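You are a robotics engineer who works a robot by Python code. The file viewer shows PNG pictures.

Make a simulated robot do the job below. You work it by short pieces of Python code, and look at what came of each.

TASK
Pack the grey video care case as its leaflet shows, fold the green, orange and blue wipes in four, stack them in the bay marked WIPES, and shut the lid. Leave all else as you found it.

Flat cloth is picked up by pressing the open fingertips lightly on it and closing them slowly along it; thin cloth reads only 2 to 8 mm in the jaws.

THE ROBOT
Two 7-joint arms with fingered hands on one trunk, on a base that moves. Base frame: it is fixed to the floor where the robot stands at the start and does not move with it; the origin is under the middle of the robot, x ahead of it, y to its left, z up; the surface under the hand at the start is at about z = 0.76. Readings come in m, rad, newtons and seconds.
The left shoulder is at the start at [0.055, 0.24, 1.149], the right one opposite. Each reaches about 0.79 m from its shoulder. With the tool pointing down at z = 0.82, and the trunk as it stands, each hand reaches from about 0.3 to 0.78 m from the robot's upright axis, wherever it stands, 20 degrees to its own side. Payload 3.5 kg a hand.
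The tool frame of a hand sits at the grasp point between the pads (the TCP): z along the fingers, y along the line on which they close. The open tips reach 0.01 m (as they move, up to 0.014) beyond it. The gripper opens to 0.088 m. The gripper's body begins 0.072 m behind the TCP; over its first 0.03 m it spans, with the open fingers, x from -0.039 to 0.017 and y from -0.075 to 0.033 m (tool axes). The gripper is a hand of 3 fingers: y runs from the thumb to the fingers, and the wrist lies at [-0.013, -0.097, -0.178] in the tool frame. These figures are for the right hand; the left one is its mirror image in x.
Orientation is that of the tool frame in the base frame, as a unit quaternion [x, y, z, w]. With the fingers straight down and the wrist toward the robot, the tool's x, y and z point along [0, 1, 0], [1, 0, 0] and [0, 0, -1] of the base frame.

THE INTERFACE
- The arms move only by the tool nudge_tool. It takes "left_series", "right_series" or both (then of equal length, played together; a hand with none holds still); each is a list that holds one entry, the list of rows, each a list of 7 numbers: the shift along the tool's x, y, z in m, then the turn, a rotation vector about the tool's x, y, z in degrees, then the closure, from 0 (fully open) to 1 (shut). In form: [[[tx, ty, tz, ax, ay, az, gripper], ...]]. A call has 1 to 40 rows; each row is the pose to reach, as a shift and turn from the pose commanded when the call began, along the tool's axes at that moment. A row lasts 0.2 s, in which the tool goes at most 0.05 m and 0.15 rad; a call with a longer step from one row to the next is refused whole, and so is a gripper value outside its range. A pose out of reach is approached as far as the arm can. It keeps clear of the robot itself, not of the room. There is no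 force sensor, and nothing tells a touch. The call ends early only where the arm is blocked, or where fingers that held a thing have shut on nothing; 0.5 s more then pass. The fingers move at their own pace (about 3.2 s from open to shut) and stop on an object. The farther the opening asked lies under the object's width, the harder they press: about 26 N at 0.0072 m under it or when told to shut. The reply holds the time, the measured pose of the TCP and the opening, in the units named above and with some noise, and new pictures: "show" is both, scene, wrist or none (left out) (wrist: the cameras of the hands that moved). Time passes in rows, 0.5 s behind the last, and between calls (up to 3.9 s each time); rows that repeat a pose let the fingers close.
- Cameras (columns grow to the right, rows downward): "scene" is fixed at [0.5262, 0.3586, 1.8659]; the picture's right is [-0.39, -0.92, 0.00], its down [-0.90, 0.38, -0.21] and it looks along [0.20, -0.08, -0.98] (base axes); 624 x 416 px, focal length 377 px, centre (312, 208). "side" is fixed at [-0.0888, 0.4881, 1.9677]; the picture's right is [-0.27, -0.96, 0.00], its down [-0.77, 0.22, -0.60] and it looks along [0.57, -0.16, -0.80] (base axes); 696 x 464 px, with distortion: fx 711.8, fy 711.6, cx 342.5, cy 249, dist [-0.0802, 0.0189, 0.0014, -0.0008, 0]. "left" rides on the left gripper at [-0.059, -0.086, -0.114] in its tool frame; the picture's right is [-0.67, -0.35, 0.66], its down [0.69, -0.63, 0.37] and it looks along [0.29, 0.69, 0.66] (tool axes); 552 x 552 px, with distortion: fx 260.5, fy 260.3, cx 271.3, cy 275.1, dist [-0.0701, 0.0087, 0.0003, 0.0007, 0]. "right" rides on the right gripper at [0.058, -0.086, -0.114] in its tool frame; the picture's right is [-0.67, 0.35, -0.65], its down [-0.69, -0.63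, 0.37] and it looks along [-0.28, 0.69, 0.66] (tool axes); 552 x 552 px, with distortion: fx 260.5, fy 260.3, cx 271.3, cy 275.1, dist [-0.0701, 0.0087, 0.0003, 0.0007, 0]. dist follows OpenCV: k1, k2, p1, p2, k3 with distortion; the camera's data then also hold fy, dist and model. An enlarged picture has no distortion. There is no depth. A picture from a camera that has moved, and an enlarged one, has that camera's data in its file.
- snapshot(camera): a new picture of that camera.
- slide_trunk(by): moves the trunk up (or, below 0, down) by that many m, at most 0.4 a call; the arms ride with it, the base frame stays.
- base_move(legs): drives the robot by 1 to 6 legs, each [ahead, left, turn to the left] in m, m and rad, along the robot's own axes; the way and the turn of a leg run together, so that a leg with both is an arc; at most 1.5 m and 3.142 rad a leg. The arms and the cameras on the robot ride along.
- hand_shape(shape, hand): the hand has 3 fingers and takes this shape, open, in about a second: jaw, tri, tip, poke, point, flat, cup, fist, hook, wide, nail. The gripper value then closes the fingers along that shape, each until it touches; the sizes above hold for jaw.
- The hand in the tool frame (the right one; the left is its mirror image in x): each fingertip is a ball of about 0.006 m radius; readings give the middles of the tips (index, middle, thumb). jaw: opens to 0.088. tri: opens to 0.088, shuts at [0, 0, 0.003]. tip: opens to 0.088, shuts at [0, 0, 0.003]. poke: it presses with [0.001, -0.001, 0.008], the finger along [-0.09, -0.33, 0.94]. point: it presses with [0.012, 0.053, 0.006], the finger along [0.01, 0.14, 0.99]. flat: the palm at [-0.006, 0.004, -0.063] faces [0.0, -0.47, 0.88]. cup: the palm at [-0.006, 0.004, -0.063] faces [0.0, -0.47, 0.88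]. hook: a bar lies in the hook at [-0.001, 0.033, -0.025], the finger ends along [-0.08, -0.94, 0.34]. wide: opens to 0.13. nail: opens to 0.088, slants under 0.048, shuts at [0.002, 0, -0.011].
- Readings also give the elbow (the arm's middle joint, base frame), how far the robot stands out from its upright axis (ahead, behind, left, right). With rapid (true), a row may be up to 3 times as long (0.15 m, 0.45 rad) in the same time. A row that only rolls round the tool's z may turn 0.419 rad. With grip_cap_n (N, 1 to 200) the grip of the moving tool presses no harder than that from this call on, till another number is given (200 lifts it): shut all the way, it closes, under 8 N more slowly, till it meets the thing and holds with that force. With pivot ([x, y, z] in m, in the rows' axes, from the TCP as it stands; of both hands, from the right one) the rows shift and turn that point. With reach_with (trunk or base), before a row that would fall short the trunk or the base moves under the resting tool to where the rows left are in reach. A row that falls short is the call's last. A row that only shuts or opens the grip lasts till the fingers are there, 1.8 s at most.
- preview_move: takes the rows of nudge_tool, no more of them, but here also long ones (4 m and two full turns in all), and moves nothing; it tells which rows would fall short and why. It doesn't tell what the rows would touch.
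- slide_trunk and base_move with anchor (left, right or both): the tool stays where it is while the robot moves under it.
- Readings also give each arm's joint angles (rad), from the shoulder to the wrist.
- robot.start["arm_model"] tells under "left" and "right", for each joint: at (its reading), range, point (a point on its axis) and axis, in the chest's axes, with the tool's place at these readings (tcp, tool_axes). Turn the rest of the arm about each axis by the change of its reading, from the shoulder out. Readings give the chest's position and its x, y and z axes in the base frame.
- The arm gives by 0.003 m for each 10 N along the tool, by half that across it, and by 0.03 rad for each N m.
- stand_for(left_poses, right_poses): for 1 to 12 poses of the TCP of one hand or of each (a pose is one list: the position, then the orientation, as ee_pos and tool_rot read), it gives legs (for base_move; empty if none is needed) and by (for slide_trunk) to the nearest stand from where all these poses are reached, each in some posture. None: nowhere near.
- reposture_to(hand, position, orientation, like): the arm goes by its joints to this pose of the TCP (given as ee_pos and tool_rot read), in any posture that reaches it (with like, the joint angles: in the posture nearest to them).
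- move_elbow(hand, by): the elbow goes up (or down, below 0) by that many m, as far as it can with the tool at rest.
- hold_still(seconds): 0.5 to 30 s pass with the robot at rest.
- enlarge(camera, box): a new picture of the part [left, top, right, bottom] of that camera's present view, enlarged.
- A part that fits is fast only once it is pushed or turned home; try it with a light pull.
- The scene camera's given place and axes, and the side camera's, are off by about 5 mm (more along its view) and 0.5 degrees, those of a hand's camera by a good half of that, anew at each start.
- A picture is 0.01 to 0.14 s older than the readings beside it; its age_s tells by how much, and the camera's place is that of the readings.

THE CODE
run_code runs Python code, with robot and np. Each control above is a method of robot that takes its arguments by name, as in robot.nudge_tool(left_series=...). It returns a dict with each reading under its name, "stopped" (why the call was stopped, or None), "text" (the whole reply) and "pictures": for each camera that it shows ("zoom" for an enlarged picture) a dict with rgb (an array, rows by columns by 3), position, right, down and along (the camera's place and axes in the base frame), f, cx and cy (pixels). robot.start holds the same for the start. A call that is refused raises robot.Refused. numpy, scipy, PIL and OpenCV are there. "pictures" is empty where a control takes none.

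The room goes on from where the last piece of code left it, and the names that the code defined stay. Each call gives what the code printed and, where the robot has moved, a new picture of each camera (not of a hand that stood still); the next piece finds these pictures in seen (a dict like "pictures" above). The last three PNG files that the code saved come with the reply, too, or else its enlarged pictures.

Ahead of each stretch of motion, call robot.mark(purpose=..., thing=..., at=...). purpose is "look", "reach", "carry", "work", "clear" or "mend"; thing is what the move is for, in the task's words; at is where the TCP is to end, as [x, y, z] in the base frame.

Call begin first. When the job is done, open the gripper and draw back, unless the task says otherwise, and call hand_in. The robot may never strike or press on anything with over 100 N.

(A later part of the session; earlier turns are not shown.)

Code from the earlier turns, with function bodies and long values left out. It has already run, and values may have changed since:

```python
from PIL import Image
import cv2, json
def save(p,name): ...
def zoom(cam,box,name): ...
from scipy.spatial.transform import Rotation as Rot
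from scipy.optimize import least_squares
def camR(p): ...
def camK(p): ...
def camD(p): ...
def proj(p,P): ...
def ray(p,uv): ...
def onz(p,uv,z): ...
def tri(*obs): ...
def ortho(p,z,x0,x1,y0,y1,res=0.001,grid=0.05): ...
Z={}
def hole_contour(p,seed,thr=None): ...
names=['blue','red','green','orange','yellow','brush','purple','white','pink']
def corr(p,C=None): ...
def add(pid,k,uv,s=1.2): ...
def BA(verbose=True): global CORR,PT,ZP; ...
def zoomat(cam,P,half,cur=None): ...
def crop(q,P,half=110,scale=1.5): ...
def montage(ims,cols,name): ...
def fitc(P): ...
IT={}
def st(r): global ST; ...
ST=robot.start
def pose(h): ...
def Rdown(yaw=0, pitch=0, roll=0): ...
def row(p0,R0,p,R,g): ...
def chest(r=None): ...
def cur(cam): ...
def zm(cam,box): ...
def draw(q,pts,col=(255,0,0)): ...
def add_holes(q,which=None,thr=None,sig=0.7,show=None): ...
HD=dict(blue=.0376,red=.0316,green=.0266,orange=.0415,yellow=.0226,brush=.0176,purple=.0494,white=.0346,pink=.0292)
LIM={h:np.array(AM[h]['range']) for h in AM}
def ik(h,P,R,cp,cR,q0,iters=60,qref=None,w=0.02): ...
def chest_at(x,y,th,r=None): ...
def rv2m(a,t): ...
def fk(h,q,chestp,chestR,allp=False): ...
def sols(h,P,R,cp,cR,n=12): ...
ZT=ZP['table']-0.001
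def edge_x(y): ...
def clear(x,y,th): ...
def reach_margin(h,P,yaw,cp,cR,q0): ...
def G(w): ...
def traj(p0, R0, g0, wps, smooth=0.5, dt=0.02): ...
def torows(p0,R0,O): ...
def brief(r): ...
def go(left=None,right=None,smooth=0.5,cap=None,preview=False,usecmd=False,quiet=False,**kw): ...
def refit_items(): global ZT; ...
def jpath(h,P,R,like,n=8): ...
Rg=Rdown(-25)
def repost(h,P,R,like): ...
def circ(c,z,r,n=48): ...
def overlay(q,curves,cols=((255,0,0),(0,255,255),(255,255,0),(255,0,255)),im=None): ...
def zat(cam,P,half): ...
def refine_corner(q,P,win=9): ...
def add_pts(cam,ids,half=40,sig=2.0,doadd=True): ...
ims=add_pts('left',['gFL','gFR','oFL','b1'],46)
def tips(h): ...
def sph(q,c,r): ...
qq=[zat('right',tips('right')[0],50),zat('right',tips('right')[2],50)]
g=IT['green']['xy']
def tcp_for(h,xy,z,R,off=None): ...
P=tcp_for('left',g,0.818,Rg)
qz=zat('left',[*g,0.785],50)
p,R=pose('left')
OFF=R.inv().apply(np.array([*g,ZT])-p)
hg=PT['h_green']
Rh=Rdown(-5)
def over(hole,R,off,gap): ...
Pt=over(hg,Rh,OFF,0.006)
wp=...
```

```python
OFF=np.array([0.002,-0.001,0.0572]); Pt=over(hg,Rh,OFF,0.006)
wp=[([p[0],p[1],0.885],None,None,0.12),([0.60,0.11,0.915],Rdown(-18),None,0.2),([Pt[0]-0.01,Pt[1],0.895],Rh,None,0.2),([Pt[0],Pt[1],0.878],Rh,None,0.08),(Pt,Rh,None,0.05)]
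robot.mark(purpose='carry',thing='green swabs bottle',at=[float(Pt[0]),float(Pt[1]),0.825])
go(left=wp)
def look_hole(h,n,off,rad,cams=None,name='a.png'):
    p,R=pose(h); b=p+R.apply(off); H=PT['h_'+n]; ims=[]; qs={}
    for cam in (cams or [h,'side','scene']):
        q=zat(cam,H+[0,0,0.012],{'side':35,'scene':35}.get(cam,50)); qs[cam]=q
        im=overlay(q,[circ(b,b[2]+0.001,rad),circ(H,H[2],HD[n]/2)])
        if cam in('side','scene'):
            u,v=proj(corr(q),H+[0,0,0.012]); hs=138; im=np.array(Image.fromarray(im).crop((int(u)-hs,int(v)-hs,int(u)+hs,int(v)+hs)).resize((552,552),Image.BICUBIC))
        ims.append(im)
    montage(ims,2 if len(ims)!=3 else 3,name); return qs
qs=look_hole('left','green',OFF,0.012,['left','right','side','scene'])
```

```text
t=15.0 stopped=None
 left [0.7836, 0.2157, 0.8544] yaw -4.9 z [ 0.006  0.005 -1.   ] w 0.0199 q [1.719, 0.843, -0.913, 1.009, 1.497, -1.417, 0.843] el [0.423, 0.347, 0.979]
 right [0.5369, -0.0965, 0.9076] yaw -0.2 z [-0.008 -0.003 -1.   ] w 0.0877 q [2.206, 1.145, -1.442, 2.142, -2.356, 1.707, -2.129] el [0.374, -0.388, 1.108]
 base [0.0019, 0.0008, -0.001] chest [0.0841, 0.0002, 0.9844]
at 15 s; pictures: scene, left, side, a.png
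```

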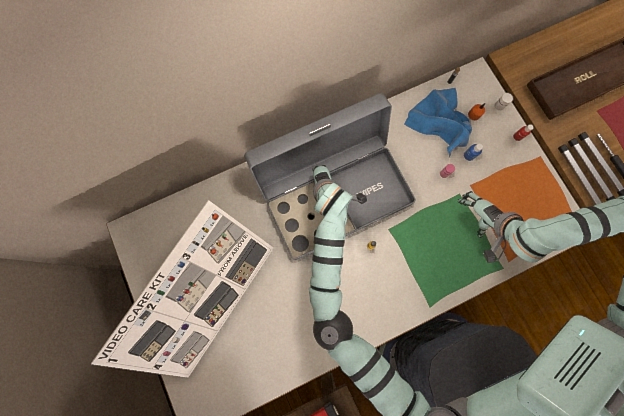

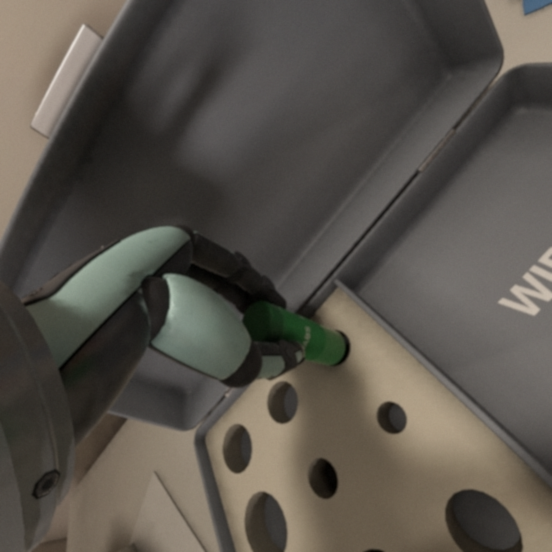

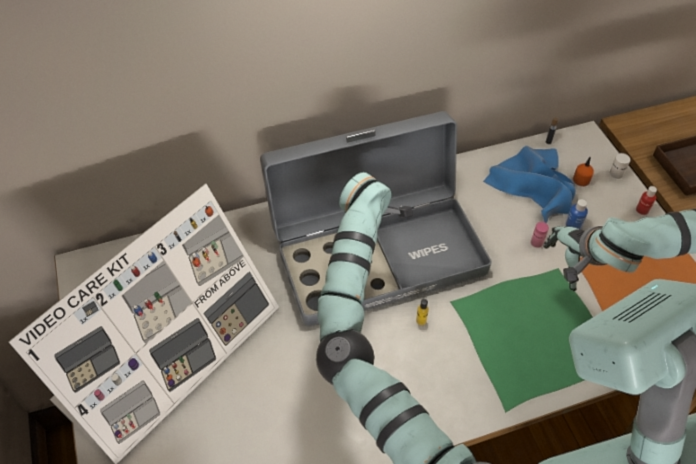

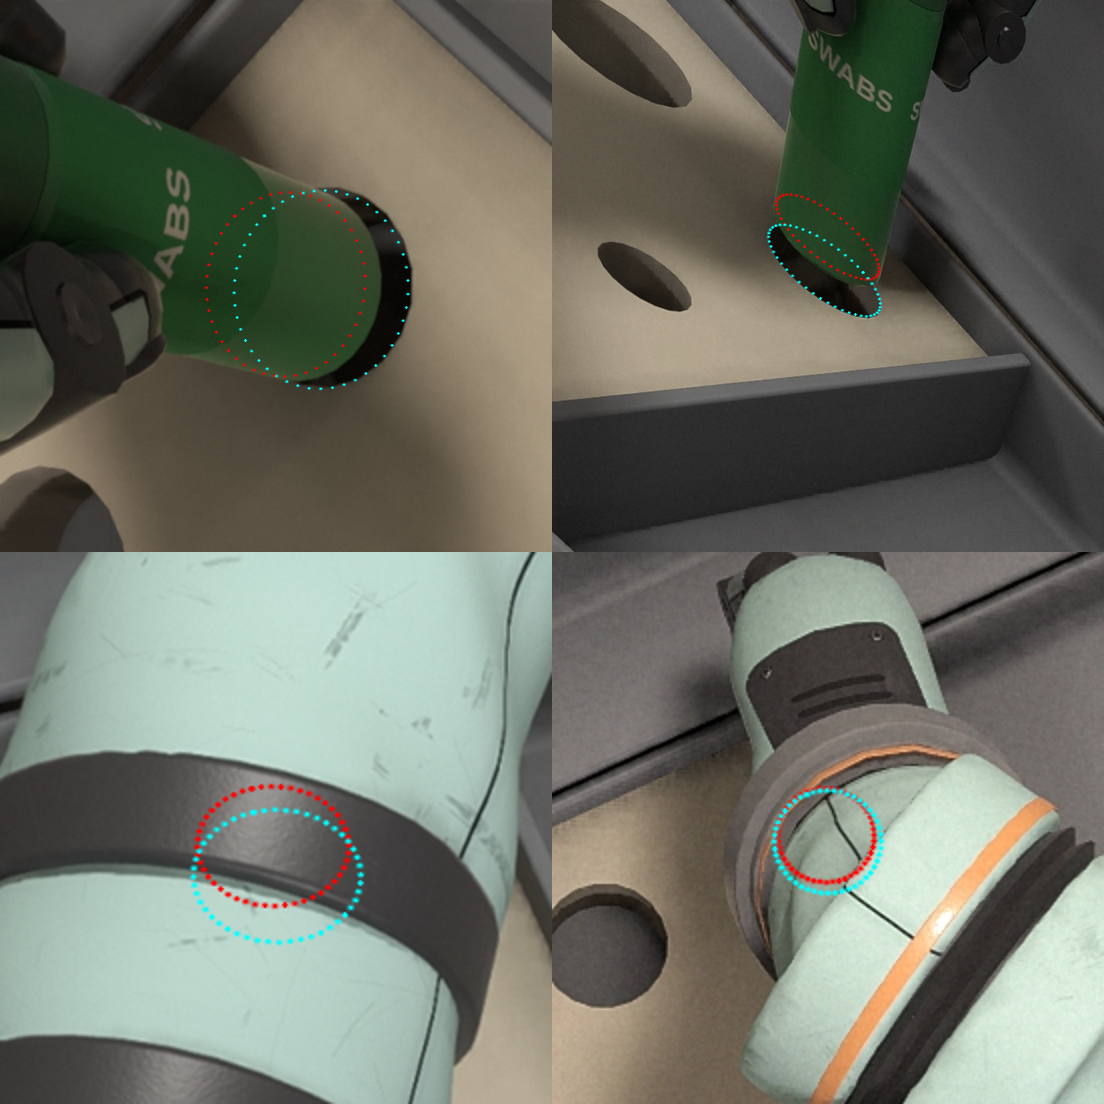

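```python
def cyl_pts(b,tilt,r,hs,n=90):
    Rm=Rot.from_rotvec([-tilt[1],tilt[0],0]).as_matrix(); a=np.linspace(0,2*np.pi,n,endpoint=False)
    P=np.vstack([np.c_[rr*np.cos(a),rr*np.sin(a),np.full(n,hh)] for rr,hh in [(r-0.0006,0),(r,0.0007)]+[(r,hh) for hh in hs]])
    return b+P@Rm.T
def hull(qq,b,tilt,r,hmax):
    U=proj(qq,cyl_pts(b,tilt,r,[hmax])); idx=cv2.convexHull(U.astype(np.float32),returnPoints=False).ravel(); return U[idx],idx
def sdist(Hh,pts):
    A=Hh;B=np.roll(Hh,-1,0);d=B-A;L=np.linalg.norm(d,axis=1); k=L>1e-6; n=np.c_[d[k,1],-d[k,0]]/L[k,None]
    if np.mean(((A[k]-Hh.mean(0))*n).sum(1))<0: n=-n
    return np.max(((pts[:,None,:]-A[k][None])*n[None]).sum(-1),1)
def edge_pts(q,b,tilt,r,hmax,rngpx,mask=None):
    qq=corr(q); Hh,idx=hull(qq,b,tilt,r,hmax); c=Hh.mean(0); im=cv2.GaussianBlur(q['rgb'].astype(np.float32),(0,0),1.0); im=np.log(im+12); out=[]
    for i in range(len(Hh)):
        j=(i+1)%len(Hh)
        if idx[i]>=180 and idx[j]>=180: continue
        d=Hh[j]-Hh[i]; L=np.linalg.norm(d)
        if L<1e-3: continue
        n=np.array([d[1],-d[0]])/L; n*=np.sign(n@(Hh[i]-c))
        for s in (np.arange(0.5,L/6)*6/L if L>12 else [0.5]):
            t=np.arange(-rngpx,rngpx,0.25); P=(Hh[i]+s*d+t[:,None]*n).astype(np.float32)
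            if P.min()<1 or P[:,0].max()>im.shape[1]-2 or P[:,1].max()>im.shape[0]-2: continue
            v=cv2.remap(im,P[None,:,0],P[None,:,1],cv2.INTER_LINEAR)[0]; gr=np.linalg.norm(np.gradient(v,axis=0),axis=1); gr=np.convolve(gr,np.ones(5)/5,'same')
            pk=[k for k in range(2,len(gr)-2) if gr[k]>=gr[k-1] and gr[k]>gr[k+1] and gr[k]>0.45*gr.max() and gr[k]>0.006]
            if pk: out.append(P[pk[0]])
    return np.array(out,float)
def fit_cyl(qs,b0,r0,hmax,zsig=0.0007,rsig=0.0005,tsig=0.05,name='b.png',rngs=(20,8,4),t0=(0,0)):
    x=np.r_[b0,t0,r0]
    for rp in rngs:
        E=[edge_pts(q,x[:3],x[3:5],x[5],hmax,rp) for q in qs]; QQ=[corr(q) for q in qs]
        def f(x):
            r=[sdist(hull(qq,x[:3],x[3:5],x[5],hmax+0.01)[0],e)/3 for qq,e in zip(QQ,E) if len(e)]
            return np.r_[np.concatenate(r)]
        def pri(x): return np.r_[(x[2]-b0[2])/zsig,(x[3:5]-t0)/tsig,(x[5]-r0)/rsig]
        def ff(x):
            r=f(x); return np.r_[np.sign(r)*np.sqrt(0.16*np.log1p(r*r/0.16)),pri(x)]
        s=least_squares(ff,x,x_scale=[.001,.001,.001,.02,.02,.001],diff_step=None); x=s.x
    ims=[]
    for q,qq,e in zip(qs,QQ,E):
        im=q['rgb'].copy(); cv2.polylines(im,[(hull(qq,x[:3],x[3:5],x[5],hmax)[0]*8).astype(np.int32)],True,(255,0,255),1,cv2.LINE_AA,3)
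        for u in e: cv2.circle(im,tuple((u*8).astype(int)),8,(255,255,0),-1,cv2.LINE_AA,3)
        ims.append(im)
    montage(ims,len(ims),name); sd=np.sqrt(np.diag(np.linalg.inv(s.jac.T@s.jac)))
    print('bottom',x[:3],'tilt deg (top toward +x,+y)',np.degrees(x[3:5]).round(1),'dia',round(2*x[5],4),'sd',sd)
    return x
p,R=pose('left'); b0=p+R.apply(OFF); print(b0,hg)
x=fit_cyl([qs['left'],qs['right']],b0,0.0122,0.03,zsig=0.002)
x1=fit_cyl([qs['left']],b0,0.0122,0.03,zsig=0.0005,name='c.png')
for k in ('left','right'):
    q=zm(k,[190,330,552,552]) if k=='left' else qs[k]
    print(k,{n:((c-PT['h_'+n][:2])*1000).round(2) for n,(c,r,m) in add_holes(q,[n for n in names if n!='green'],sig=None).items()})
```

```text
[0.7831 0.2181 0.7972] [0.7835 0.2172 0.7898]
bottom [0.7817 0.217  0.7965] tilt deg (top toward +x,+y) [-0.1  0.4] dia 0.0239 sd [0.0002 0.0002 0.0004 0.0274 0.0218 0.0001]
bottom [0.7813 0.2165 0.7972] tilt deg (top toward +x,+y) [2.4 0.4] dia 0.0241 sd [0.0003 0.0002 0.0005 0.0305 0.0189 0.0001]
left {'blue': array([ 0.25, -0.66]), 'red': array([ 0.25, -0.66]), 'orange': array([ 0.34, -0.75]), 'yellow': array([ 0.14, -0.5 ]), 'brush': array([ 0.25, -0.61]), 'pink': array([ 0.37, -0.59])}
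right {'brush': array([-0.49, -0.54])}
at 15 s; pictures: b.png, c.png
```

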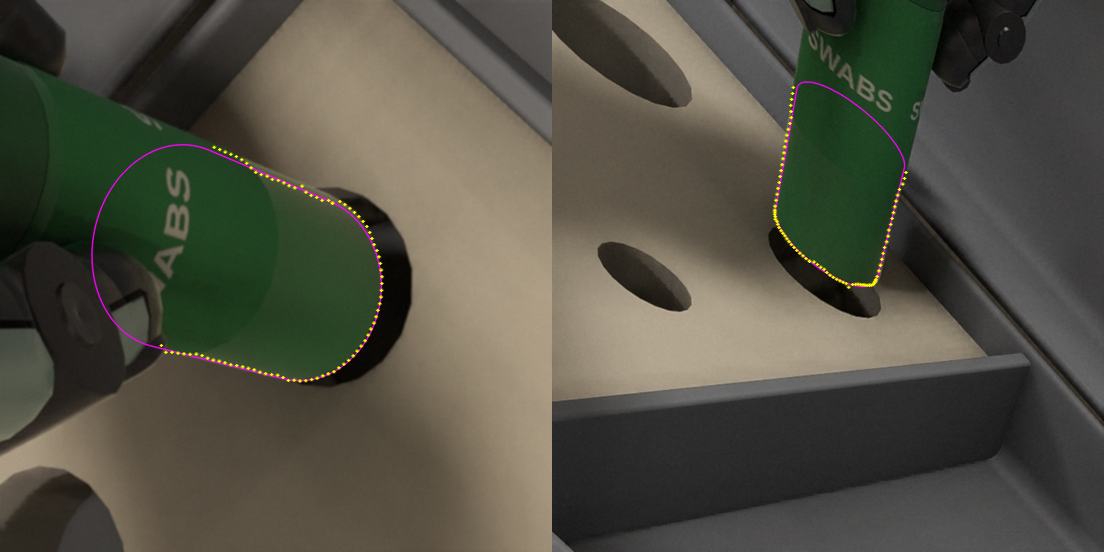

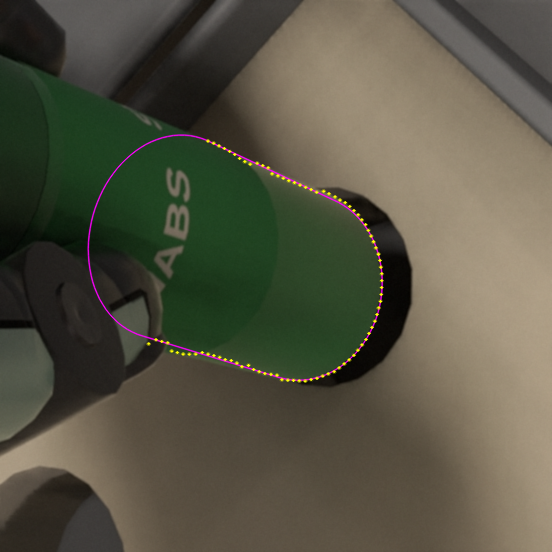

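```python
def insert(h,dxy,dz,g=None,R=None):
    p,R0=pose(h); d=np.array([dxy[0],dxy[1],0])
    go(**{h:[(p+d+[0,0,-0.001],R,None,('t',0.3)),(p+d+[0,0,-0.010],R,None,0.025),(p+d+[0,0,-dz],R,None,0.035)]},smooth=0.2)
insert('left',[0.002,-0.0002],0.0298)
p,R=pose('left'); OFF=None
qa=zat('left',hg+[0,0,0.012],60); qb=zat('right',hg+[0,0,0.012],60)
montage([overlay(q,[circ(hg,hg[2],HD['green']/2)]) for q in (qa,qb)],2,'a.png')
```

```text
t=17.3 stopped=None
 left [0.7856, 0.2154, 0.8251] yaw -4.9 z [ 0.006  0.005 -1.   ] w 0.0191 q [1.672, 0.826, -0.918, 1.002, 1.452, -1.354, 0.827] el [0.422, 0.346, 0.964]
 right [0.5367, -0.0967, 0.9076] yaw -0.2 z [-0.007 -0.004 -1.   ] w 0.0877 q [2.206, 1.145, -1.442, 2.142, -2.358, 1.707, -2.129] el [0.374, -0.388, 1.108]
 base [0.0019, 0.0008, -0.001] chest [0.0836, 0.0, 0.9845]
at 17 s; pictures: scene, left, side, a.png
```

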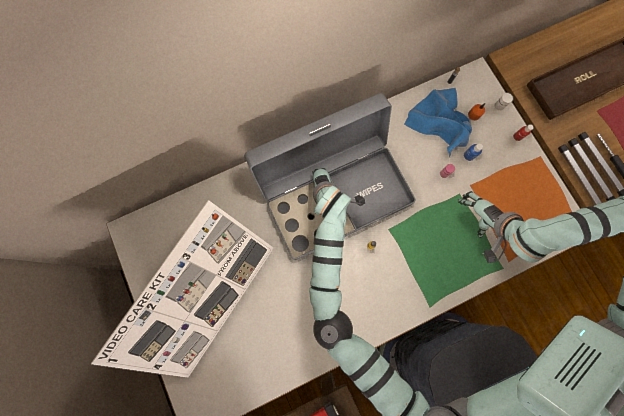

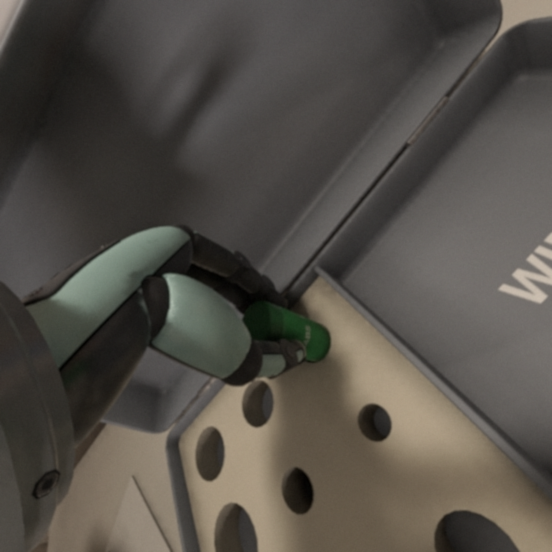

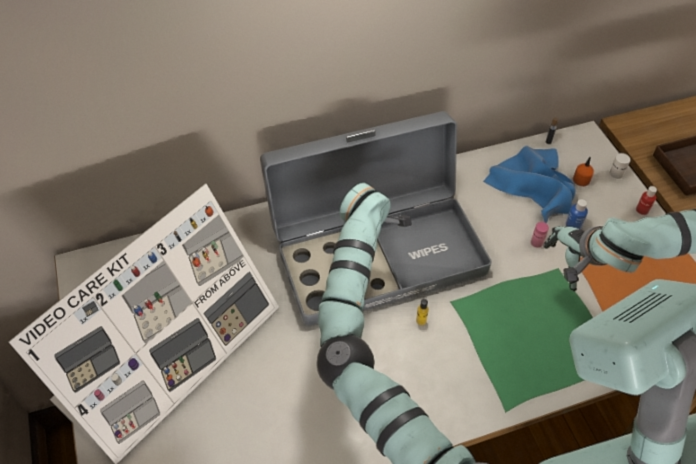

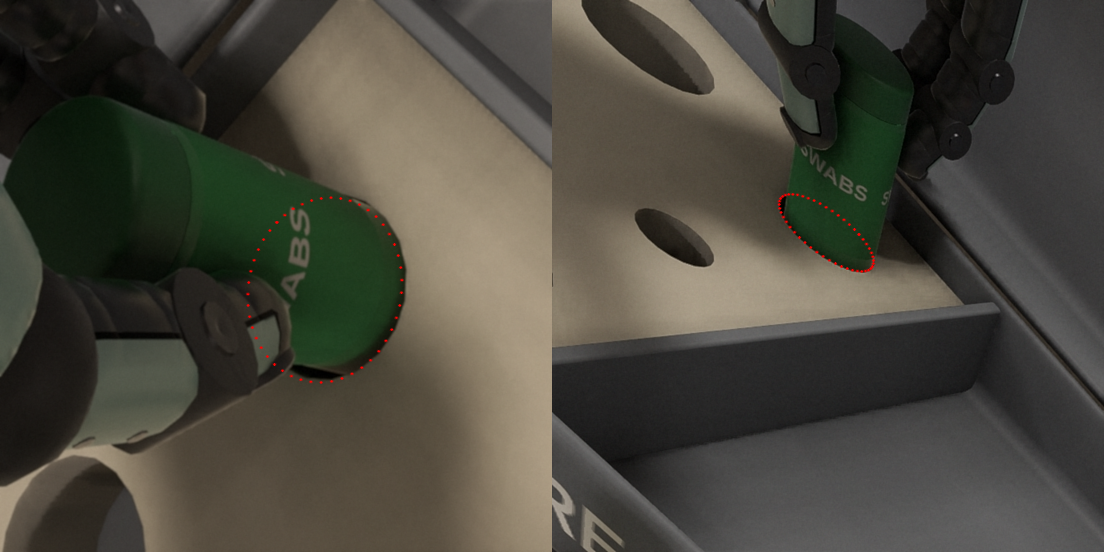

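```python
q1=zm('scene',[270,350,380,416]); Image.fromarray(np.clip((q1['rgb'].astype(float)/255)**0.6*280,0,255).astype(np.uint8)).save('a.png')
p,R=pose('left')
wp=[(None,None,G(0.045),('t',0.9)),(p+[0,0,0.045],None,None,0.1),(p+[-0.04,0.01,0.09],None,None,0.18),([0.48,0.36,0.99],Rdown(5),None,0.22)]
go(left=wp,preview=True)
```

```text
18 rows: every row is in reach
left fingertips at the last pose, as now bent (base frame): [[0.495, 0.357, 0.986], [0.493, 0.37, 0.985], [0.462, 0.359, 0.987]]
at 17 s; pictures: scene, side, a.png
```

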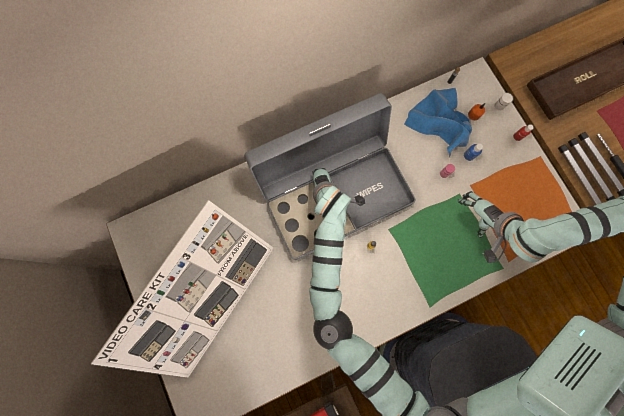

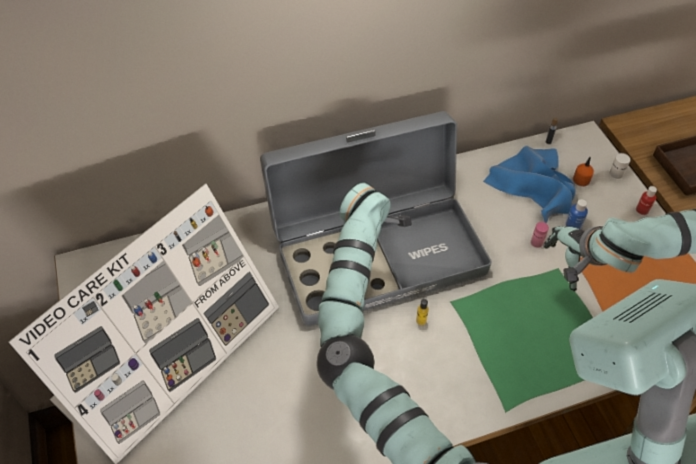

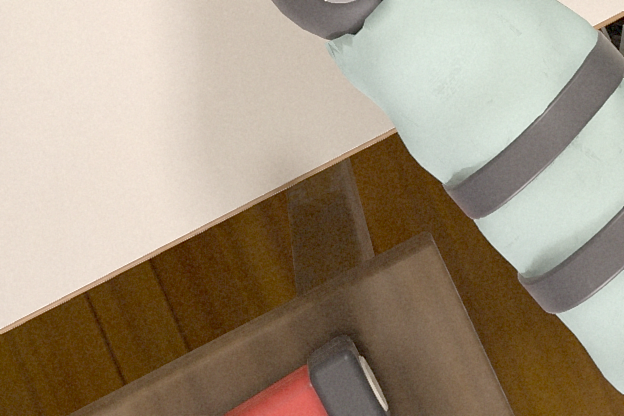

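```python
robot.mark(purpose='clear',thing='green swabs bottle',at=[0.48,0.36,0.99])
go(left=wp,smooth=0.4)
montage([zat('side',hg+[0,0,0.02],40)['rgb'],zat('right',hg+[0,0,0.02],70)['rgb']],2,'a.png')
```

```text
t=22.4 stopped=None
 left [0.4799, 0.3608, 0.9893] yaw 4.9 z [-0.006 -0.003 -1.   ] w 0.0445 q [1.541, 2.07, -0.705, 2.152, 2.171, -1.529, 1.204] el [0.143, 0.513, 1.099]
 right [0.5372, -0.0959, 0.9073] yaw -0.2 z [-0.008 -0.006 -1.   ] w 0.0877 q [2.204, 1.143, -1.443, 2.136, -2.356, 1.705, -2.131] el [0.374, -0.388, 1.107]
 base [0.0019, 0.0008, -0.001] chest [0.0829, 0.0008, 0.9844]
at 22 s; pictures: scene, left, side, a.png
```

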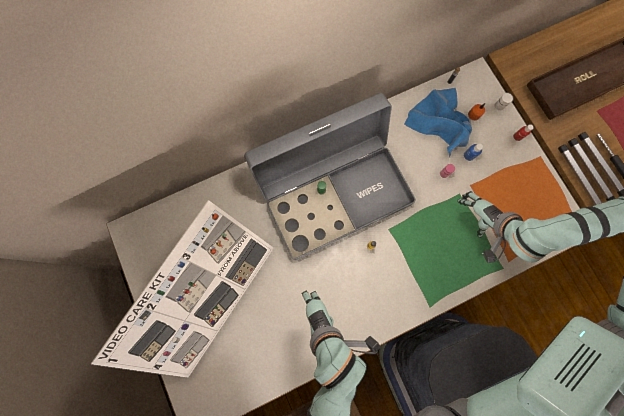

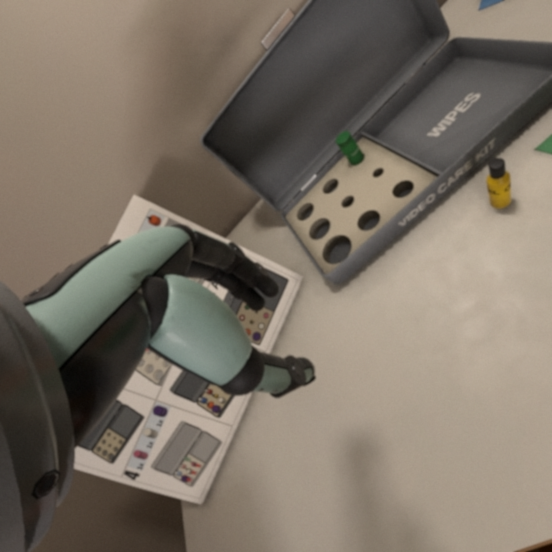

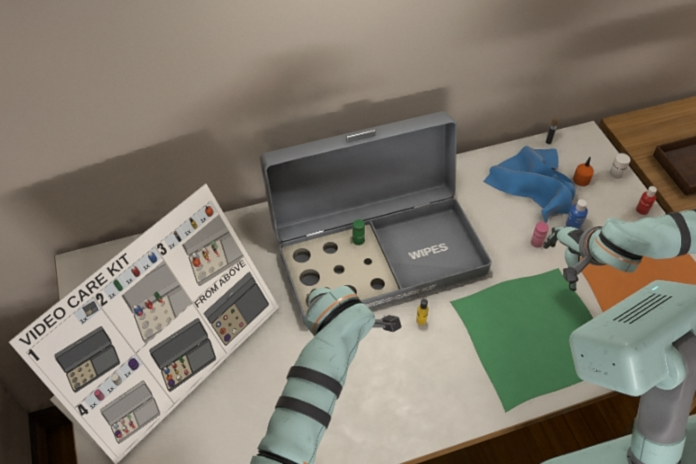

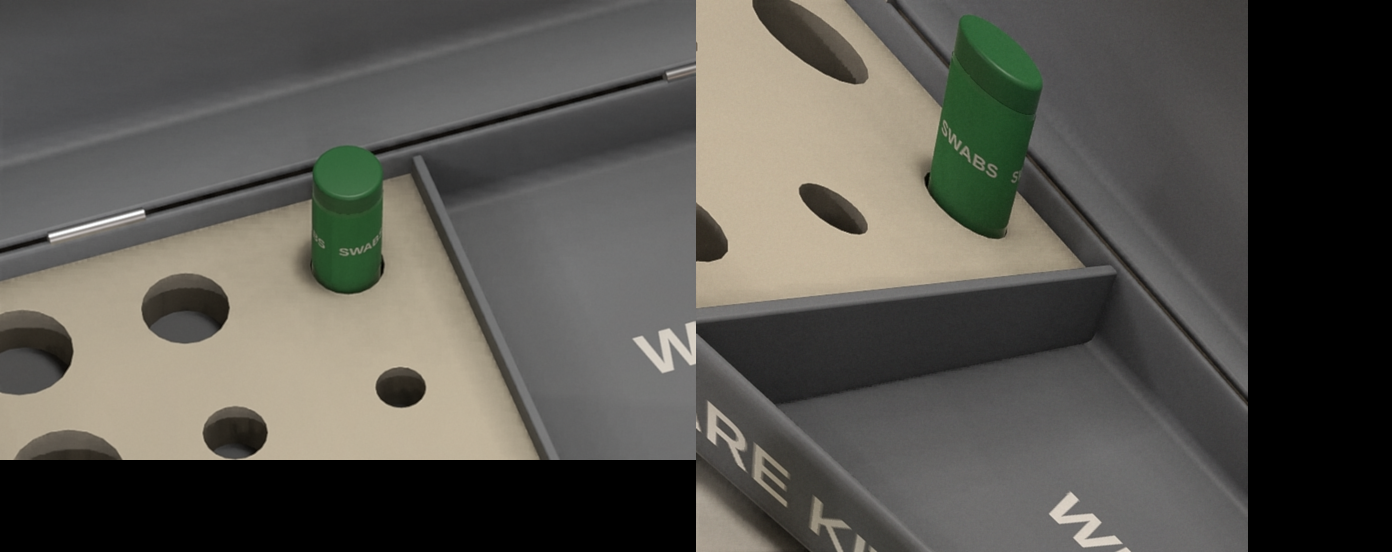

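```python
cp,cR=chest_at(0.065,-0.06,np.radians(42)); print(clear(0.065,-0.06,np.radians(42)),fk('right',ST['right_joint angles'],cp,cR,True)[2][1])
for n,P,yaws in [('red',[.71,-.422,.81],(-70,-55,-40,-25)),('blue',[.714,-.253,.81],(-45,-30,-15,0)),('brush',[.962,-.312,.81],(-45,-30,-15)),('hred',[.781,.279,.82],(15,30,45)),('hpurple',[.662,.336,.80],(15,30,45,60))]:
    for yaw in yaws:
        s=sols('right',P,Rdown(yaw),cp,cR,16); best={}
        for m,q,el in s:
            if el[2]>0.88: best.setdefault((q[5]>0,q[6]>0),(round(m,2),q.round(2).tolist(),el.round(2).tolist()))
        print(n,yaw,[best.get((True,False)),best.get((False,True))])
a,b,c=[corr(Z[k]) for k in ('sc_lid','si_lid','r_lid')]
print('rim top R',tri((a,(514,62)),(b,(543,48)),(c,(499,293))))
print('rim top L',tri((a,(58,266)),(b,(77,157))))
print('rim bot R',tri((a,(497,190)),(b,(539,226)),(c,(388,418))))
print('rim bot L',tri((a,(108,364)),(b,(108,336)),(c,(48,92))))
print('back top R',tri((a,(483,18)),(b,(520,17))))
print('back top L',tri((a,(37,214)),(b,(64,126))))
print('case FR',tri((a,(594,372)),(b,(630,394)),(c,(280,530))))
print('case BR',tri((a,(501,197)),(b,(542,233)),(c,(380,422))))
print('divider back',tri((a,(311,283)),(b,(335,292)),(c,(235,287))))
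```

```text
0.01748940625777673 [ 0.3254 -0.1378  0.9944]
red -70 [(0.1, [2.87, 1.15, 2.05, 1.86, -0.87, 0.16, -1.57], [0.55, -0.18, 1.2]), (0.62, [1.51, 0.66, 1.75, 1.9, -0.77, -1.51, 0.19], [0.61, -0.07, 0.9])]
red -55 [None, None]
red -40 [(0.03, [-1.12, 1.14, 1.21, 1.92, -2.48, 1.38, -2.22], [0.36, -0.46, 1.03]), (0.49, [-0.66, 0.99, 1.19, 1.93, 1.44, -1.81, 1.65], [0.36, -0.46, 0.93])]
red -25 [(0.03, [-1.12, 1.08, 1.21, 1.9, -2.32, 1.17, -2.46], [0.34, -0.46, 1.03]), (0.44, [-0.72, 0.95, 1.22, 1.91, 1.46, -1.58, 1.27], [0.34, -0.46, 0.93])]
blue -45 [(0.03, [-0.2, 1.21, 0.81, 2.16, 2.83, 2.6, -2.66], [0.47, -0.41, 0.9]), None]
blue -30 [(0.03, [-1.12, 1.44, 1.26, 2.17, -2.59, 1.59, -1.96], [0.44, -0.43, 1.05]), (0.33, [-0.58, 1.29, 0.99, 2.18, 1.56, -1.97, 2.11], [0.44, -0.44, 0.96])]
blue -15 [(0.03, [-1.12, 1.35, 1.25, 2.17, -2.5, 1.35, -2.15], [0.42, -0.44, 1.05]), (0.32, [-0.55, 1.18, 1.02, 2.19, 1.49, -1.8, 1.7], [0.42, -0.44, 0.94])]
blue 0 [(0.03, [-1.12, 1.29, 1.24, 2.15, -2.33, 1.12, -2.41], [0.4, -0.45, 1.04]), (0.35, [-0.58, 1.12, 1.07, 2.16, 1.5, -1.58, 1.29], [0.4, -0.45, 0.93])]
brush -45 [(0.61, [1.37, 1.64, -1.3, 0.74, -2.15, 1.3, -2.39], [0.6, -0.27, 1.01]), (0.7, [1.21, 1.01, 1.0, 0.73, -0.07, -1.65, 0.96], [0.62, -0.18, 0.91])]
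brush -30 [(0.41, [1.16, 1.71, -1.08, 0.82, -2.02, 1.14, -2.59], [0.59, -0.29, 1.01]), (0.79, [1.13, 1.01, 1.03, 0.82, 0.13, -1.64, 0.67], [0.61, -0.19, 0.89])]
brush -15 [(0.1, [1.0, 1.74, -0.94, 0.82, -1.78, 1.0, -2.9], [0.58, -0.31, 1.01]), (0.78, [1.04, 1.06, 1.01, 0.82, 0.41, -1.64, 0.43], [0.61, -0.22, 0.89])]
hred 15 [(0.42, [2.24, 0.82, -2.15, 1.13, -1.85, 1.07, -2.09], [0.58, -0.01, 1.09]), None]
hred 30 [(0.58, [2.16, 0.92, -1.98, 1.18, -1.89, 0.97, -2.34], [0.6, -0.04, 1.08]), None]
hred 45 [(0.3, [2.05, 0.99, -1.8, 1.17, -1.82, 0.91, -2.7], [0.61, -0.06, 1.06]), None]
hpurple 15 [(0.28, [2.38, 0.57, -2.28, 1.3, -1.81, 1.07, -1.74], [0.53, 0.05, 1.12]), None]
hpurple 30 [(0.36, [2.35, 0.69, -2.2, 1.38, -1.9, 0.94, -1.89], [0.55, 0.02, 1.11]), None]
hpurple 45 [(0.51, [2.26, 0.8, -2.06, 1.41, -1.94, 0.85, -2.15], [0.58, -0.0, 1.1]), None]
hpurple 60 [(0.47, [2.14, 0.88, -1.88, 1.4, -1.87, 0.79, -2.53], [0.6, -0.02, 1.07]), None]
rim top R (array([ 0.8681, -0.0059,  0.9892]), [0.0013, 0.0032, 0.0029])
rim top L (array([0.8525, 0.3801, 0.9862]), [0.0002, 0.0002])
rim bot R (array([ 0.8313, -0.0117,  0.8089]), [0.0015, 0.0017, 0.0031])
rim bot L (array([0.816 , 0.3774, 0.8075]), [0.0009, 0.0008, 0.0003])
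back top R (array([ 0.9197, -0.0067,  0.9724]), [0.001, 0.001])
back top L (array([0.9045, 0.3808, 0.9691]), [0.0001, 0.0001])
case FR (array([ 0.645 , -0.021 ,  0.7988]), [0.0018, 0.0013, 0.0018])
case BR (array([ 0.8231, -0.0112,  0.8066]), [0.0005, 0.0002, 0.0003])
divider back (array([0.8167, 0.18  , 0.7996]), [0.0007, 0.0015, 0.0009])
at 22 s; pictures: none, as the robot has not moved
```

```python
def simpath(h,q0,cp,cR,wps,W=None,k=0.0,qref=None,smooth=0.4,verbose=False):
    p0,r0=fk(h,q0,cp,cR); R0=Rot.from_matrix(r0); O,T=traj(p0,R0,0,wps,smooth); q=np.array(q0,float); lo,hi=LIM[h].T
    W=np.ones(7) if W is None else np.array(W,float); Wi=np.diag(1/W); prev=np.r_[p0,0,0,0]; log=[]; worst=0
    for o in O:
        for s in (0.25,0.5,0.75,1):
            x=prev+(o[:6]-prev)*s; R=(R0*Rot.from_rotvec(x[3:6])).as_matrix()
            for it in range(3):
                p,r,pts,ax=fk(h,q,cp,cR,True); e=np.r_[x[:3]-p,0.3*Rot.from_matrix(R@r.T).as_rotvec()]
                J=np.vstack([np.cross(ax,p-pts).T,0.3*ax.T]); Ji=Wi@J.T@np.linalg.inv(J@Wi@J.T+1e-5*np.eye(6)); dq=Ji@e
                if k and it==0: dq+=(np.eye(7)-Ji@J)@(k*((lo+hi)/2 if qref is None else qref)-k*q)
                q=np.clip(q+dq,lo+0.02,hi-0.02)
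        prev=o[:6]; p,r,pts,ax=fk(h,q,cp,cR,True); worst=max(worst,np.linalg.norm(o[:3]-p)); log.append((q.copy(),pts[3].copy(),p))
    return q,worst,log
cp,cR=chest()
qa=[1.546,1.155,-0.986,2.351,1.52,-1.644,1.623]
wpA=[([0.4945,0.0974,0.885],None,None,0.12),([0.60,0.11,0.915],Rdown(-18),None,0.2),([0.774,0.215,0.895],Rh,None,0.2),([0.784,0.215,0.878],Rh,None,0.08),([0.784,0.215,0.853],Rh,None,0.05)]
qb=[1.672,0.826,-0.918,1.002,1.452,-1.354,0.827]
for k in (0,0.005,0.02):
    print(k,simpath('left',qa,cp,cR,wpA,k=k)[0].round(2),simpath('left',qb,cp,cR,wp,k=k)[0].round(2))
print([1.719,0.843,-0.913,1.009,1.497,-1.417,0.843],[1.541,2.07,-0.705,2.152,2.171,-1.529,1.204])
```

```text
0 [ 1.72  0.82 -0.91  0.96  1.5  -1.4   0.81] [ 1.58  2.06 -0.75  2.15  2.15 -1.53  1.21]
0.005 [ 1.69  0.8  -0.83  0.96  1.45 -1.44  0.81] [ 1.36  2.1  -0.56  2.14  2.16 -1.46  1.18]
0.02 [ 1.63  0.73 -0.62  0.96  1.33 -1.54  0.79] [ 1.13  2.19 -0.4   2.13  2.19 -1.33  1.1 ]
[1.719, 0.843, -0.913, 1.009, 1.497, -1.417, 0.843] [1.541, 2.07, -0.705, 2.152, 2.171, -1.529, 1.204]
at 22 s; pictures: none, as the robot has not moved
```

```python
def margin(h,log):
    lo,hi=LIM[h].T; Q=np.array([l[0] for l in log]); M=np.minimum(Q-lo,hi-Q); j=np.unravel_index(M.argmin(),M.shape); return round(float(M.min()),2),int(j[1])+1
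def seq(stand,q0,ypick,yhole,verbose=False):
    cp,cR=chest_at(stand[0],stand[1],np.radians(stand[2])); sh=fk('right',q0,cp,cR,True)[2][1]
    az=lambda P: np.degrees(np.arctan2(P[1]-sh[1],P[0]-sh[0]))
    items=[('red',IT['red']['xy']),('blue',IT['blue']['xy']),('brush',IT['brush']['xy']),('yellow',IT['yellow']['xy']),('orange',IT['orange']['xy']),('pink',IT['pink']['xy']),('white',IT['white']['xy']),('purple',(0.86,-0.21))]
    P=[*items[0][1],0.9]; q,e,_=ik('right',np.array(P),Rdown(az(P)+ypick),cp,cR,q0,iters=100); out=[('start',round(e,3),q.round(2))]
    for n,xy in items:
        H=PT['h_'+n]; R1=Rdown(az(xy)+ypick); R2=Rdown(az(H)+yhole)
        q,w1,l1=simpath('right',q,cp,cR,[([*xy,0.88],R1,0,0.25),([*xy,0.81],R1,0,0.25)])
        q,w2,l2=simpath('right',q,cp,cR,[([*xy,0.89],R1,0,0.25),([0.70,0.0,0.92],Rdown(az((0.7,0))+(ypick+yhole)/2),0,0.25),([H[0],H[1],0.89],R2,0,0.25),([H[0],H[1],0.815],R2,0,0.25),([H[0],H[1],0.89],R2,0,0.25),([0.70,0.05,0.9],Rdown(az((0.7,0.05))+(ypick+yhole)/2),0,0.25)])
        el=np.array([l[1] for l in l1+l2]); out.append((n,round(max(w1,w2),3),margin('right',l1+l2),round(float(el[:,2].min()),2),l1[-1][0].round(1)))
    return out
for stand in [(0.065,-0.06,42),(0.062,-0.03,35)]:
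  for q0,yp,yh in [([-0.6,1.0,1.15,1.9,1.45,-1.6,1.3],0,-10),([-0.3,1.1,1.0,1.8,1.4,-1.7,1.3],0,-10),([-0.3,1.1,1.0,1.8,1.4,-1.7,1.3],15,-10),([1.2,2.2,-1.0,1.9,-2.5,1.6,-2.3],-25,-20),([2.1,0.8,2.0,1.8,1.7,1.2,1.5],0,-10)]:
    print(stand,q0,yp,yh)
    for o in seq(stand,np.array(q0),yp,yh): print('   ',o)
```

```text
), 1.07, array([-0.9,  2.4,  1.2,  2.2,  1.4, -1.1,  1.7]))
    ('orange', np.float64(0.221), (0.02, 2), 1.04, array([-1. ,  1.5,  1.1,  1.6,  1.5, -1.1,  1.3]))
    ('pink', np.float64(0.012), (0.02, 2), 1.05, array([-1. ,  1.5,  1.2,  2.3,  1.4, -1.4,  1.7]))
    ('white', np.float64(0.104), (0.02, 2), 1.04, array([-1. ,  1.5,  1.1,  1.4,  1.6, -1.1,  1.2]))
    ('purple', np.float64(0.191), (0.02, 1), 1.06, array([-1.1,  1.8,  1.2,  1.5,  1.6, -1. ,  1.3]))
(0.065, -0.06, 42) [-0.3, 1.1, 1.0, 1.8, 1.4, -1.7, 1.3] 15 -10
    ('start', np.float64(0.0), array([-0.58,  1.02,  1.49,  1.84,  1.74, -1.96,  1.16]))
    ('red', np.float64(0.174), (0.02, 2), 0.86, array([-0.4,  0.8,  1.3,  1.9,  1.5, -1.8,  1. ]))
    ('blue', np.float64(0.317), (0.02, 2), 1.02, array([-1. ,  1.2,  1.2,  2.1,  1.5, -1.2,  1.2]))
    ('brush', np.float64(0.089), (0.02, 1), 1.04, array([-1.1,  2.2,  0.8,  0.5,  2.8, -0.8, -0.1]))
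    ('yellow', np.float64(0.131), (0.02, 2), 1.06, array([-1. ,  2.3,  1.3,  2.1,  1.4, -0.9,  1.3]))
    ('orange', np.float64(0.221), (0.02, 2), 1.04, array([-1. ,  1.5,  1.1,  1.5,  1.7, -0.9,  0.9]))
    ('pink', np.float64(0.012), (0.02, 2), 1.04, array([-1. ,  1.4,  1.2,  2.3,  1.4, -1.1,  1.3]))
    ('white', np.float64(0.104), (0.02, 1), 1.03, array([-1. ,  1.4,  1.1,  1.4,  1.7, -0.9,  0.7]))
    ('purple', np.float64(0.191), (0.02, 1), 1.06, array([-1.1,  1.8,  1.2,  1.5,  1.7, -0.8,  0.8]))
(0.065, -0.06, 42) [1.2, 2.2, -1.0, 1.9, -2.5, 1.6, -2.3] -25 -20
    ('start', np.float64(0.045), array([ 1.51,  2.54, -1.52,  1.88, -2.21,  1.52, -2.05]))
    ('red', np.float64(0.028), (0.02, 2), 0.98, array([ 1.6,  2.5, -1.8,  1.9, -2.3,  1.3, -1.8]))
    ('blue', np.float64(0.0), (0.05, 5), 0.97, array([ 1.4,  2.4, -1.4,  2.2, -2.4,  1.4, -1.6]))
    ('brush', np.float64(0.001), (0.02, 5), 0.96, array([ 1.1,  1.6, -0.8,  0.8, -2.3,  1.3, -2.5]))
    ('yellow', np.float64(0.006), (0.02, 5), 0.98, array([ 1.6,  1.3, -1.1,  2.3, -2.8,  2. , -2.1]))
    ('orange', np.float64(0.0), (0.1, 5), 0.98, array([ 1.4,  2.2, -1.5,  1.6, -2.2,  1.2, -1.9]))
    ('pink', np.float64(0.0), (0.02, 5), 0.97, array([ 1.3,  2.2, -1.2,  2.4, -2.5,  1.5, -1.6]))
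    ('white', np.float64(0.001), (0.02, 5), 0.96, array([ 1.2,  2.2, -1.6,  1.4, -2. ,  1.1, -1.9]))
    ('purple', np.float64(0.001), (0.02, 5), 0.96, array([ 1. ,  2. , -1. ,  1.6, -2.3,  1.3, -2. ]))
(0.065, -0.06, 42) [2.1, 0.8, 2.0, 1.8, 1.7, 1.2, 1.5] 0 -10
    ('start', np.float64(0.0), array([2.26, 0.93, 1.67, 1.89, 1.43, 1.26, 1.65]))
    ('red', np.float64(0.0), (0.15, 2), 1.01, array([2.1, 1. , 1.9, 1.9, 1.7, 1.1, 1.5]))
    ('blue', np.float64(0.0), (0.13, 2), 1.01, array([2.2, 0.5, 2. , 2.2, 1.8, 1.3, 1.3]))
    ('brush', np.float64(0.0), (0.05, 2), 0.99, array([1.7, 1. , 1.9, 0.8, 1.5, 1.2, 2.3]))
    ('yellow', np.float64(0.032), (0.02, 2), 1.07, array([ 2.8, -0.4,  2.5,  2.3,  1.8,  1.3,  1.2]))
    ('orange', np.float64(0.0), (0.17, 2), 1.05, array([2.2, 0.9, 2.1, 1.6, 1.6, 0.9, 1.7]))
    ('pink', np.float64(0.0), (0.03, 2), 1.08, array([2.4, 0.3, 2.2, 2.4, 1.9, 1.2, 1.2]))
    ('white', np.float64(0.003), (0.02, 2), 1.06, array([2.1, 1.1, 2.1, 1.4, 1.5, 0.9, 1.9]))
    ('purple', np.float64(0.0), (0.03, 2), 1.05, array([2.2, 0.6, 2.1, 1.6, 1.6, 1. , 1.7]))
(0.062, -0.03, 35) [-0.6, 1.0, 1.15, 1.9, 1.45, -1.6, 1.3] 0 -10
    ('start', np.float64(0.0), array([-0.71,  1.23,  1.38,  1.8 ,  1.68, -1.83,  1.44]))
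    ('red', np.float64(0.228), (0.02, 2), 0.94, array([-0.6,  1.1,  1.1,  1.9,  1.4, -1.6,  1.4]))
    ('blue', np.float64(0.377), (0.02, 2), 1.05, array([-1. ,  1.5,  1.2,  2.1,  1.4, -1.3,  1.6]))
    ('brush', np.float64(0.606), (0.02, 4), 1.05, array([-1.1,  1.9,  1.3,  2.5, -2.1,  2.8, -3. ]))
    ('yellow', np.float64(0.184), (0.02, 2), 1.07, array([-1.1,  2.5,  1.5,  2.1, -2.4,  1.2, -2.1]))
    ('orange', np.float64(0.266), (0.02, 2), 1.06, array([-1.1,  1.7,  1.1,  1.5, -2.1,  1. , -2.4]))
    ('pink', np.float64(0.069), (0.02, 2), 1.06, array([-1.1,  1.7,  1.3,  2.2, -2.5,  1.3, -2.1]))
    ('white', np.float64(0.154), (0.02, 2), 1.05, array([-1.1,  1.7,  1. ,  1.3, -2. ,  0.9, -2.5]))
    ('purple', np.float64(0.235), (0.02, 1), 1.06, array([-1.1,  2. ,  1.2,  1.4, -2. ,  0.9, -2.5]))
(0.062, -0.03, 35) [-0.3, 1.1, 1.0, 1.8, 1.4, -1.7, 1.3] 0 -10
    ('start', np.float64(0.0), array([-0.5 ,  1.2 ,  1.33,  1.8 ,  1.67, -2.02,  1.47]))
    ('red', np.float64(0.227), (0.02, 2), 0.89, array([-0.4,  1. ,  1.1,  1.9,  1.4, -1.8,  1.4]))
    ('blue', np.float64(0.377), (0.02, 2), 1.05, array([-1. ,  1.5,  1.2,  2.1,  1.4, -1.3,  1.6]))
    ('brush', np.float64(0.606), (0.02, 4), 1.05, array([-1.1,  1.9,  1.3,  2.5, -2.1,  2.8, -3. ]))
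    ('yellow', np.float64(0.184), (0.02, 2), 1.07, array([-1.1,  2.5,  1.5,  2.1, -2.4,  1.2, -2.2]))
    ('orange', np.float64(0.266), (0.02, 2), 1.06, array([-1.1,  1.7,  1.1,  1.5, -2.1,  1. , -2.4]))
    ('pink', np.float64(0.069), (0.02, 2), 1.06, array([-1.1,  1.7,  1.3,  2.2, -2.5,  1.3, -2.1]))
    ('white', np.float64(0.154), (0.02, 2), 1.05, array([-1.1,  1.7,  1. ,  1.3, -2. ,  1. , -2.5]))
    ('purple', np.float64(0.235), (0.02, 1), 1.06, array([-1.1,  2. ,  1.2,  1.4, -2. ,  0.9, -2.4]))
(0.062, -0.03, 35) [-0.3, 1.1, 1.0, 1.8, 1.4, -1.7, 1.3] 15 -10
    ('start', np.float64(0.0), array([-0.47,  1.16,  1.36,  1.77,  1.72, -1.9 ,  1.11]))
    ('red', np.float64(0.227), (0.02, 2), 0.87, array([-0.4,  1. ,  1.2,  1.8,  1.5, -1.7,  1. ]))
    ('blue', np.float64(0.377), (0.02, 2), 1.04, array([-1.1,  1.4,  1.2,  2.1,  1.5, -1.1,  1.2]))
    ('brush', np.float64(0.237), (0.02, 4), 1.03, array([-1.1,  2.5,  1.7,  0.1,  2.8, -1.9, -1. ]))
    ('yellow', np.float64(0.184), (0.02, 2), 1.06, array([-1.1,  2.4,  1.5,  2.1,  1.4, -1. ,  1.2]))
    ('orange', np.float64(0.266), (0.02, 1), 1.06, array([-1.1,  1.7,  1.1,  1.4,  1.8, -0.8,  0.8]))
    ('pink', np.float64(0.069), (0.02, 2), 1.06, array([-1.1,  1.6,  1.3,  2.2,  1.4, -1. ,  1.3]))
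    ('white', np.float64(0.154), (0.02, 1), 1.05, array([-1.1,  1.7,  1. ,  1.2,  1.9, -0.8,  0.6]))
    ('purple', np.float64(0.235), (0.02, 1), 1.06, array([-1.1,  2. ,  1.2,  1.4,  1.8, -0.8,  0.7]))
(0.062, -0.03, 35) [1.2, 2.2, -1.0, 1.9, -2.5, 1.6, -2.3] -25 -20
    ('start', np.float64(0.0), array([ 1.34,  2.48, -1.37,  1.82, -2.11,  1.42, -2.03]))
    ('red', np.float64(0.0), (0.03, 5), 0.97, array([ 1.4,  2.4, -1.6,  1.9, -2.2,  1.2, -1.7]))
    ('blue', np.float64(0.002), (0.02, 5), 0.98, array([ 1.1,  2.2, -1.2,  2.2, -2.3,  1.4, -1.6]))
    ('brush', np.float64(0.001), (0.02, 5), 0.96, array([ 1.3,  1.4, -0.7,  0.6, -2.6,  1.4, -2.7]))
    ('yellow', np.float64(0.005), (0.02, 5), 0.99, array([ 1.7,  1.1, -1.2,  2.3, -2.8,  2. , -2.1]))
    ('orange', np.float64(0.0), (0.13, 5), 0.98, array([ 1.3,  2. , -1.4,  1.6, -2.2,  1.3, -2. ]))
    ('pink', np.float64(0.0), (0.06, 5), 0.98, array([ 1.3,  2.1, -1.1,  2.3, -2.5,  1.6, -1.7]))
    ('white', np.float64(0.001), (0.02, 5), 0.96, array([ 1.2,  2.1, -1.4,  1.4, -2. ,  1.1, -2. ]))
    ('purple', np.float64(0.001), (0.02, 5), 0.96, array([ 1. ,  1.8, -0.8,  1.5, -2.5,  1.5, -2.1]))
(0.062, -0.03, 35) [2.1, 0.8, 2.0, 1.8, 1.7, 1.2, 1.5] 0 -10
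    ('start', np.float64(0.0), array([2.27, 0.82, 1.73, 1.84, 1.43, 1.25, 1.68]))
    ('red', np.float64(0.0), (0.09, 2), 1.02, array([2.1, 0.8, 2. , 1.9, 1.7, 1.2, 1.6]))
    ('blue', np.float64(0.0), (0.06, 2), 1.01, array([2.2, 0.4, 2. , 2.2, 1.8, 1.3, 1.4]))
    ('brush', np.float64(0.008), (0.02, 2), 0.99, array([1.7, 1. , 1.9, 0.7, 1.5, 1.1, 2.4]))
    ('yellow', np.float64(0.067), (0.02, 2), 1.06, array([ 2.8, -0.4,  2.5,  2.3,  1.8,  1.3,  1.2]))
    ('orange', np.float64(0.0), (0.11, 2), 1.05, array([2.2, 0.8, 2.1, 1.6, 1.6, 1. , 1.8]))
    ('pink', np.float64(0.005), (0.02, 2), 1.09, array([2.4, 0.2, 2.2, 2.3, 1.9, 1.2, 1.2]))
    ('white', np.float64(0.005), (0.02, 2), 1.07, array([2.1, 1. , 2.1, 1.4, 1.5, 0.9, 1.9]))
    ('purple', np.float64(0.0), (0.02, 2), 1.07, array([2.3, 0.6, 2.2, 1.6, 1.6, 0.9, 1.8]))
at 22 s; pictures: none, as the robot has not moved
```

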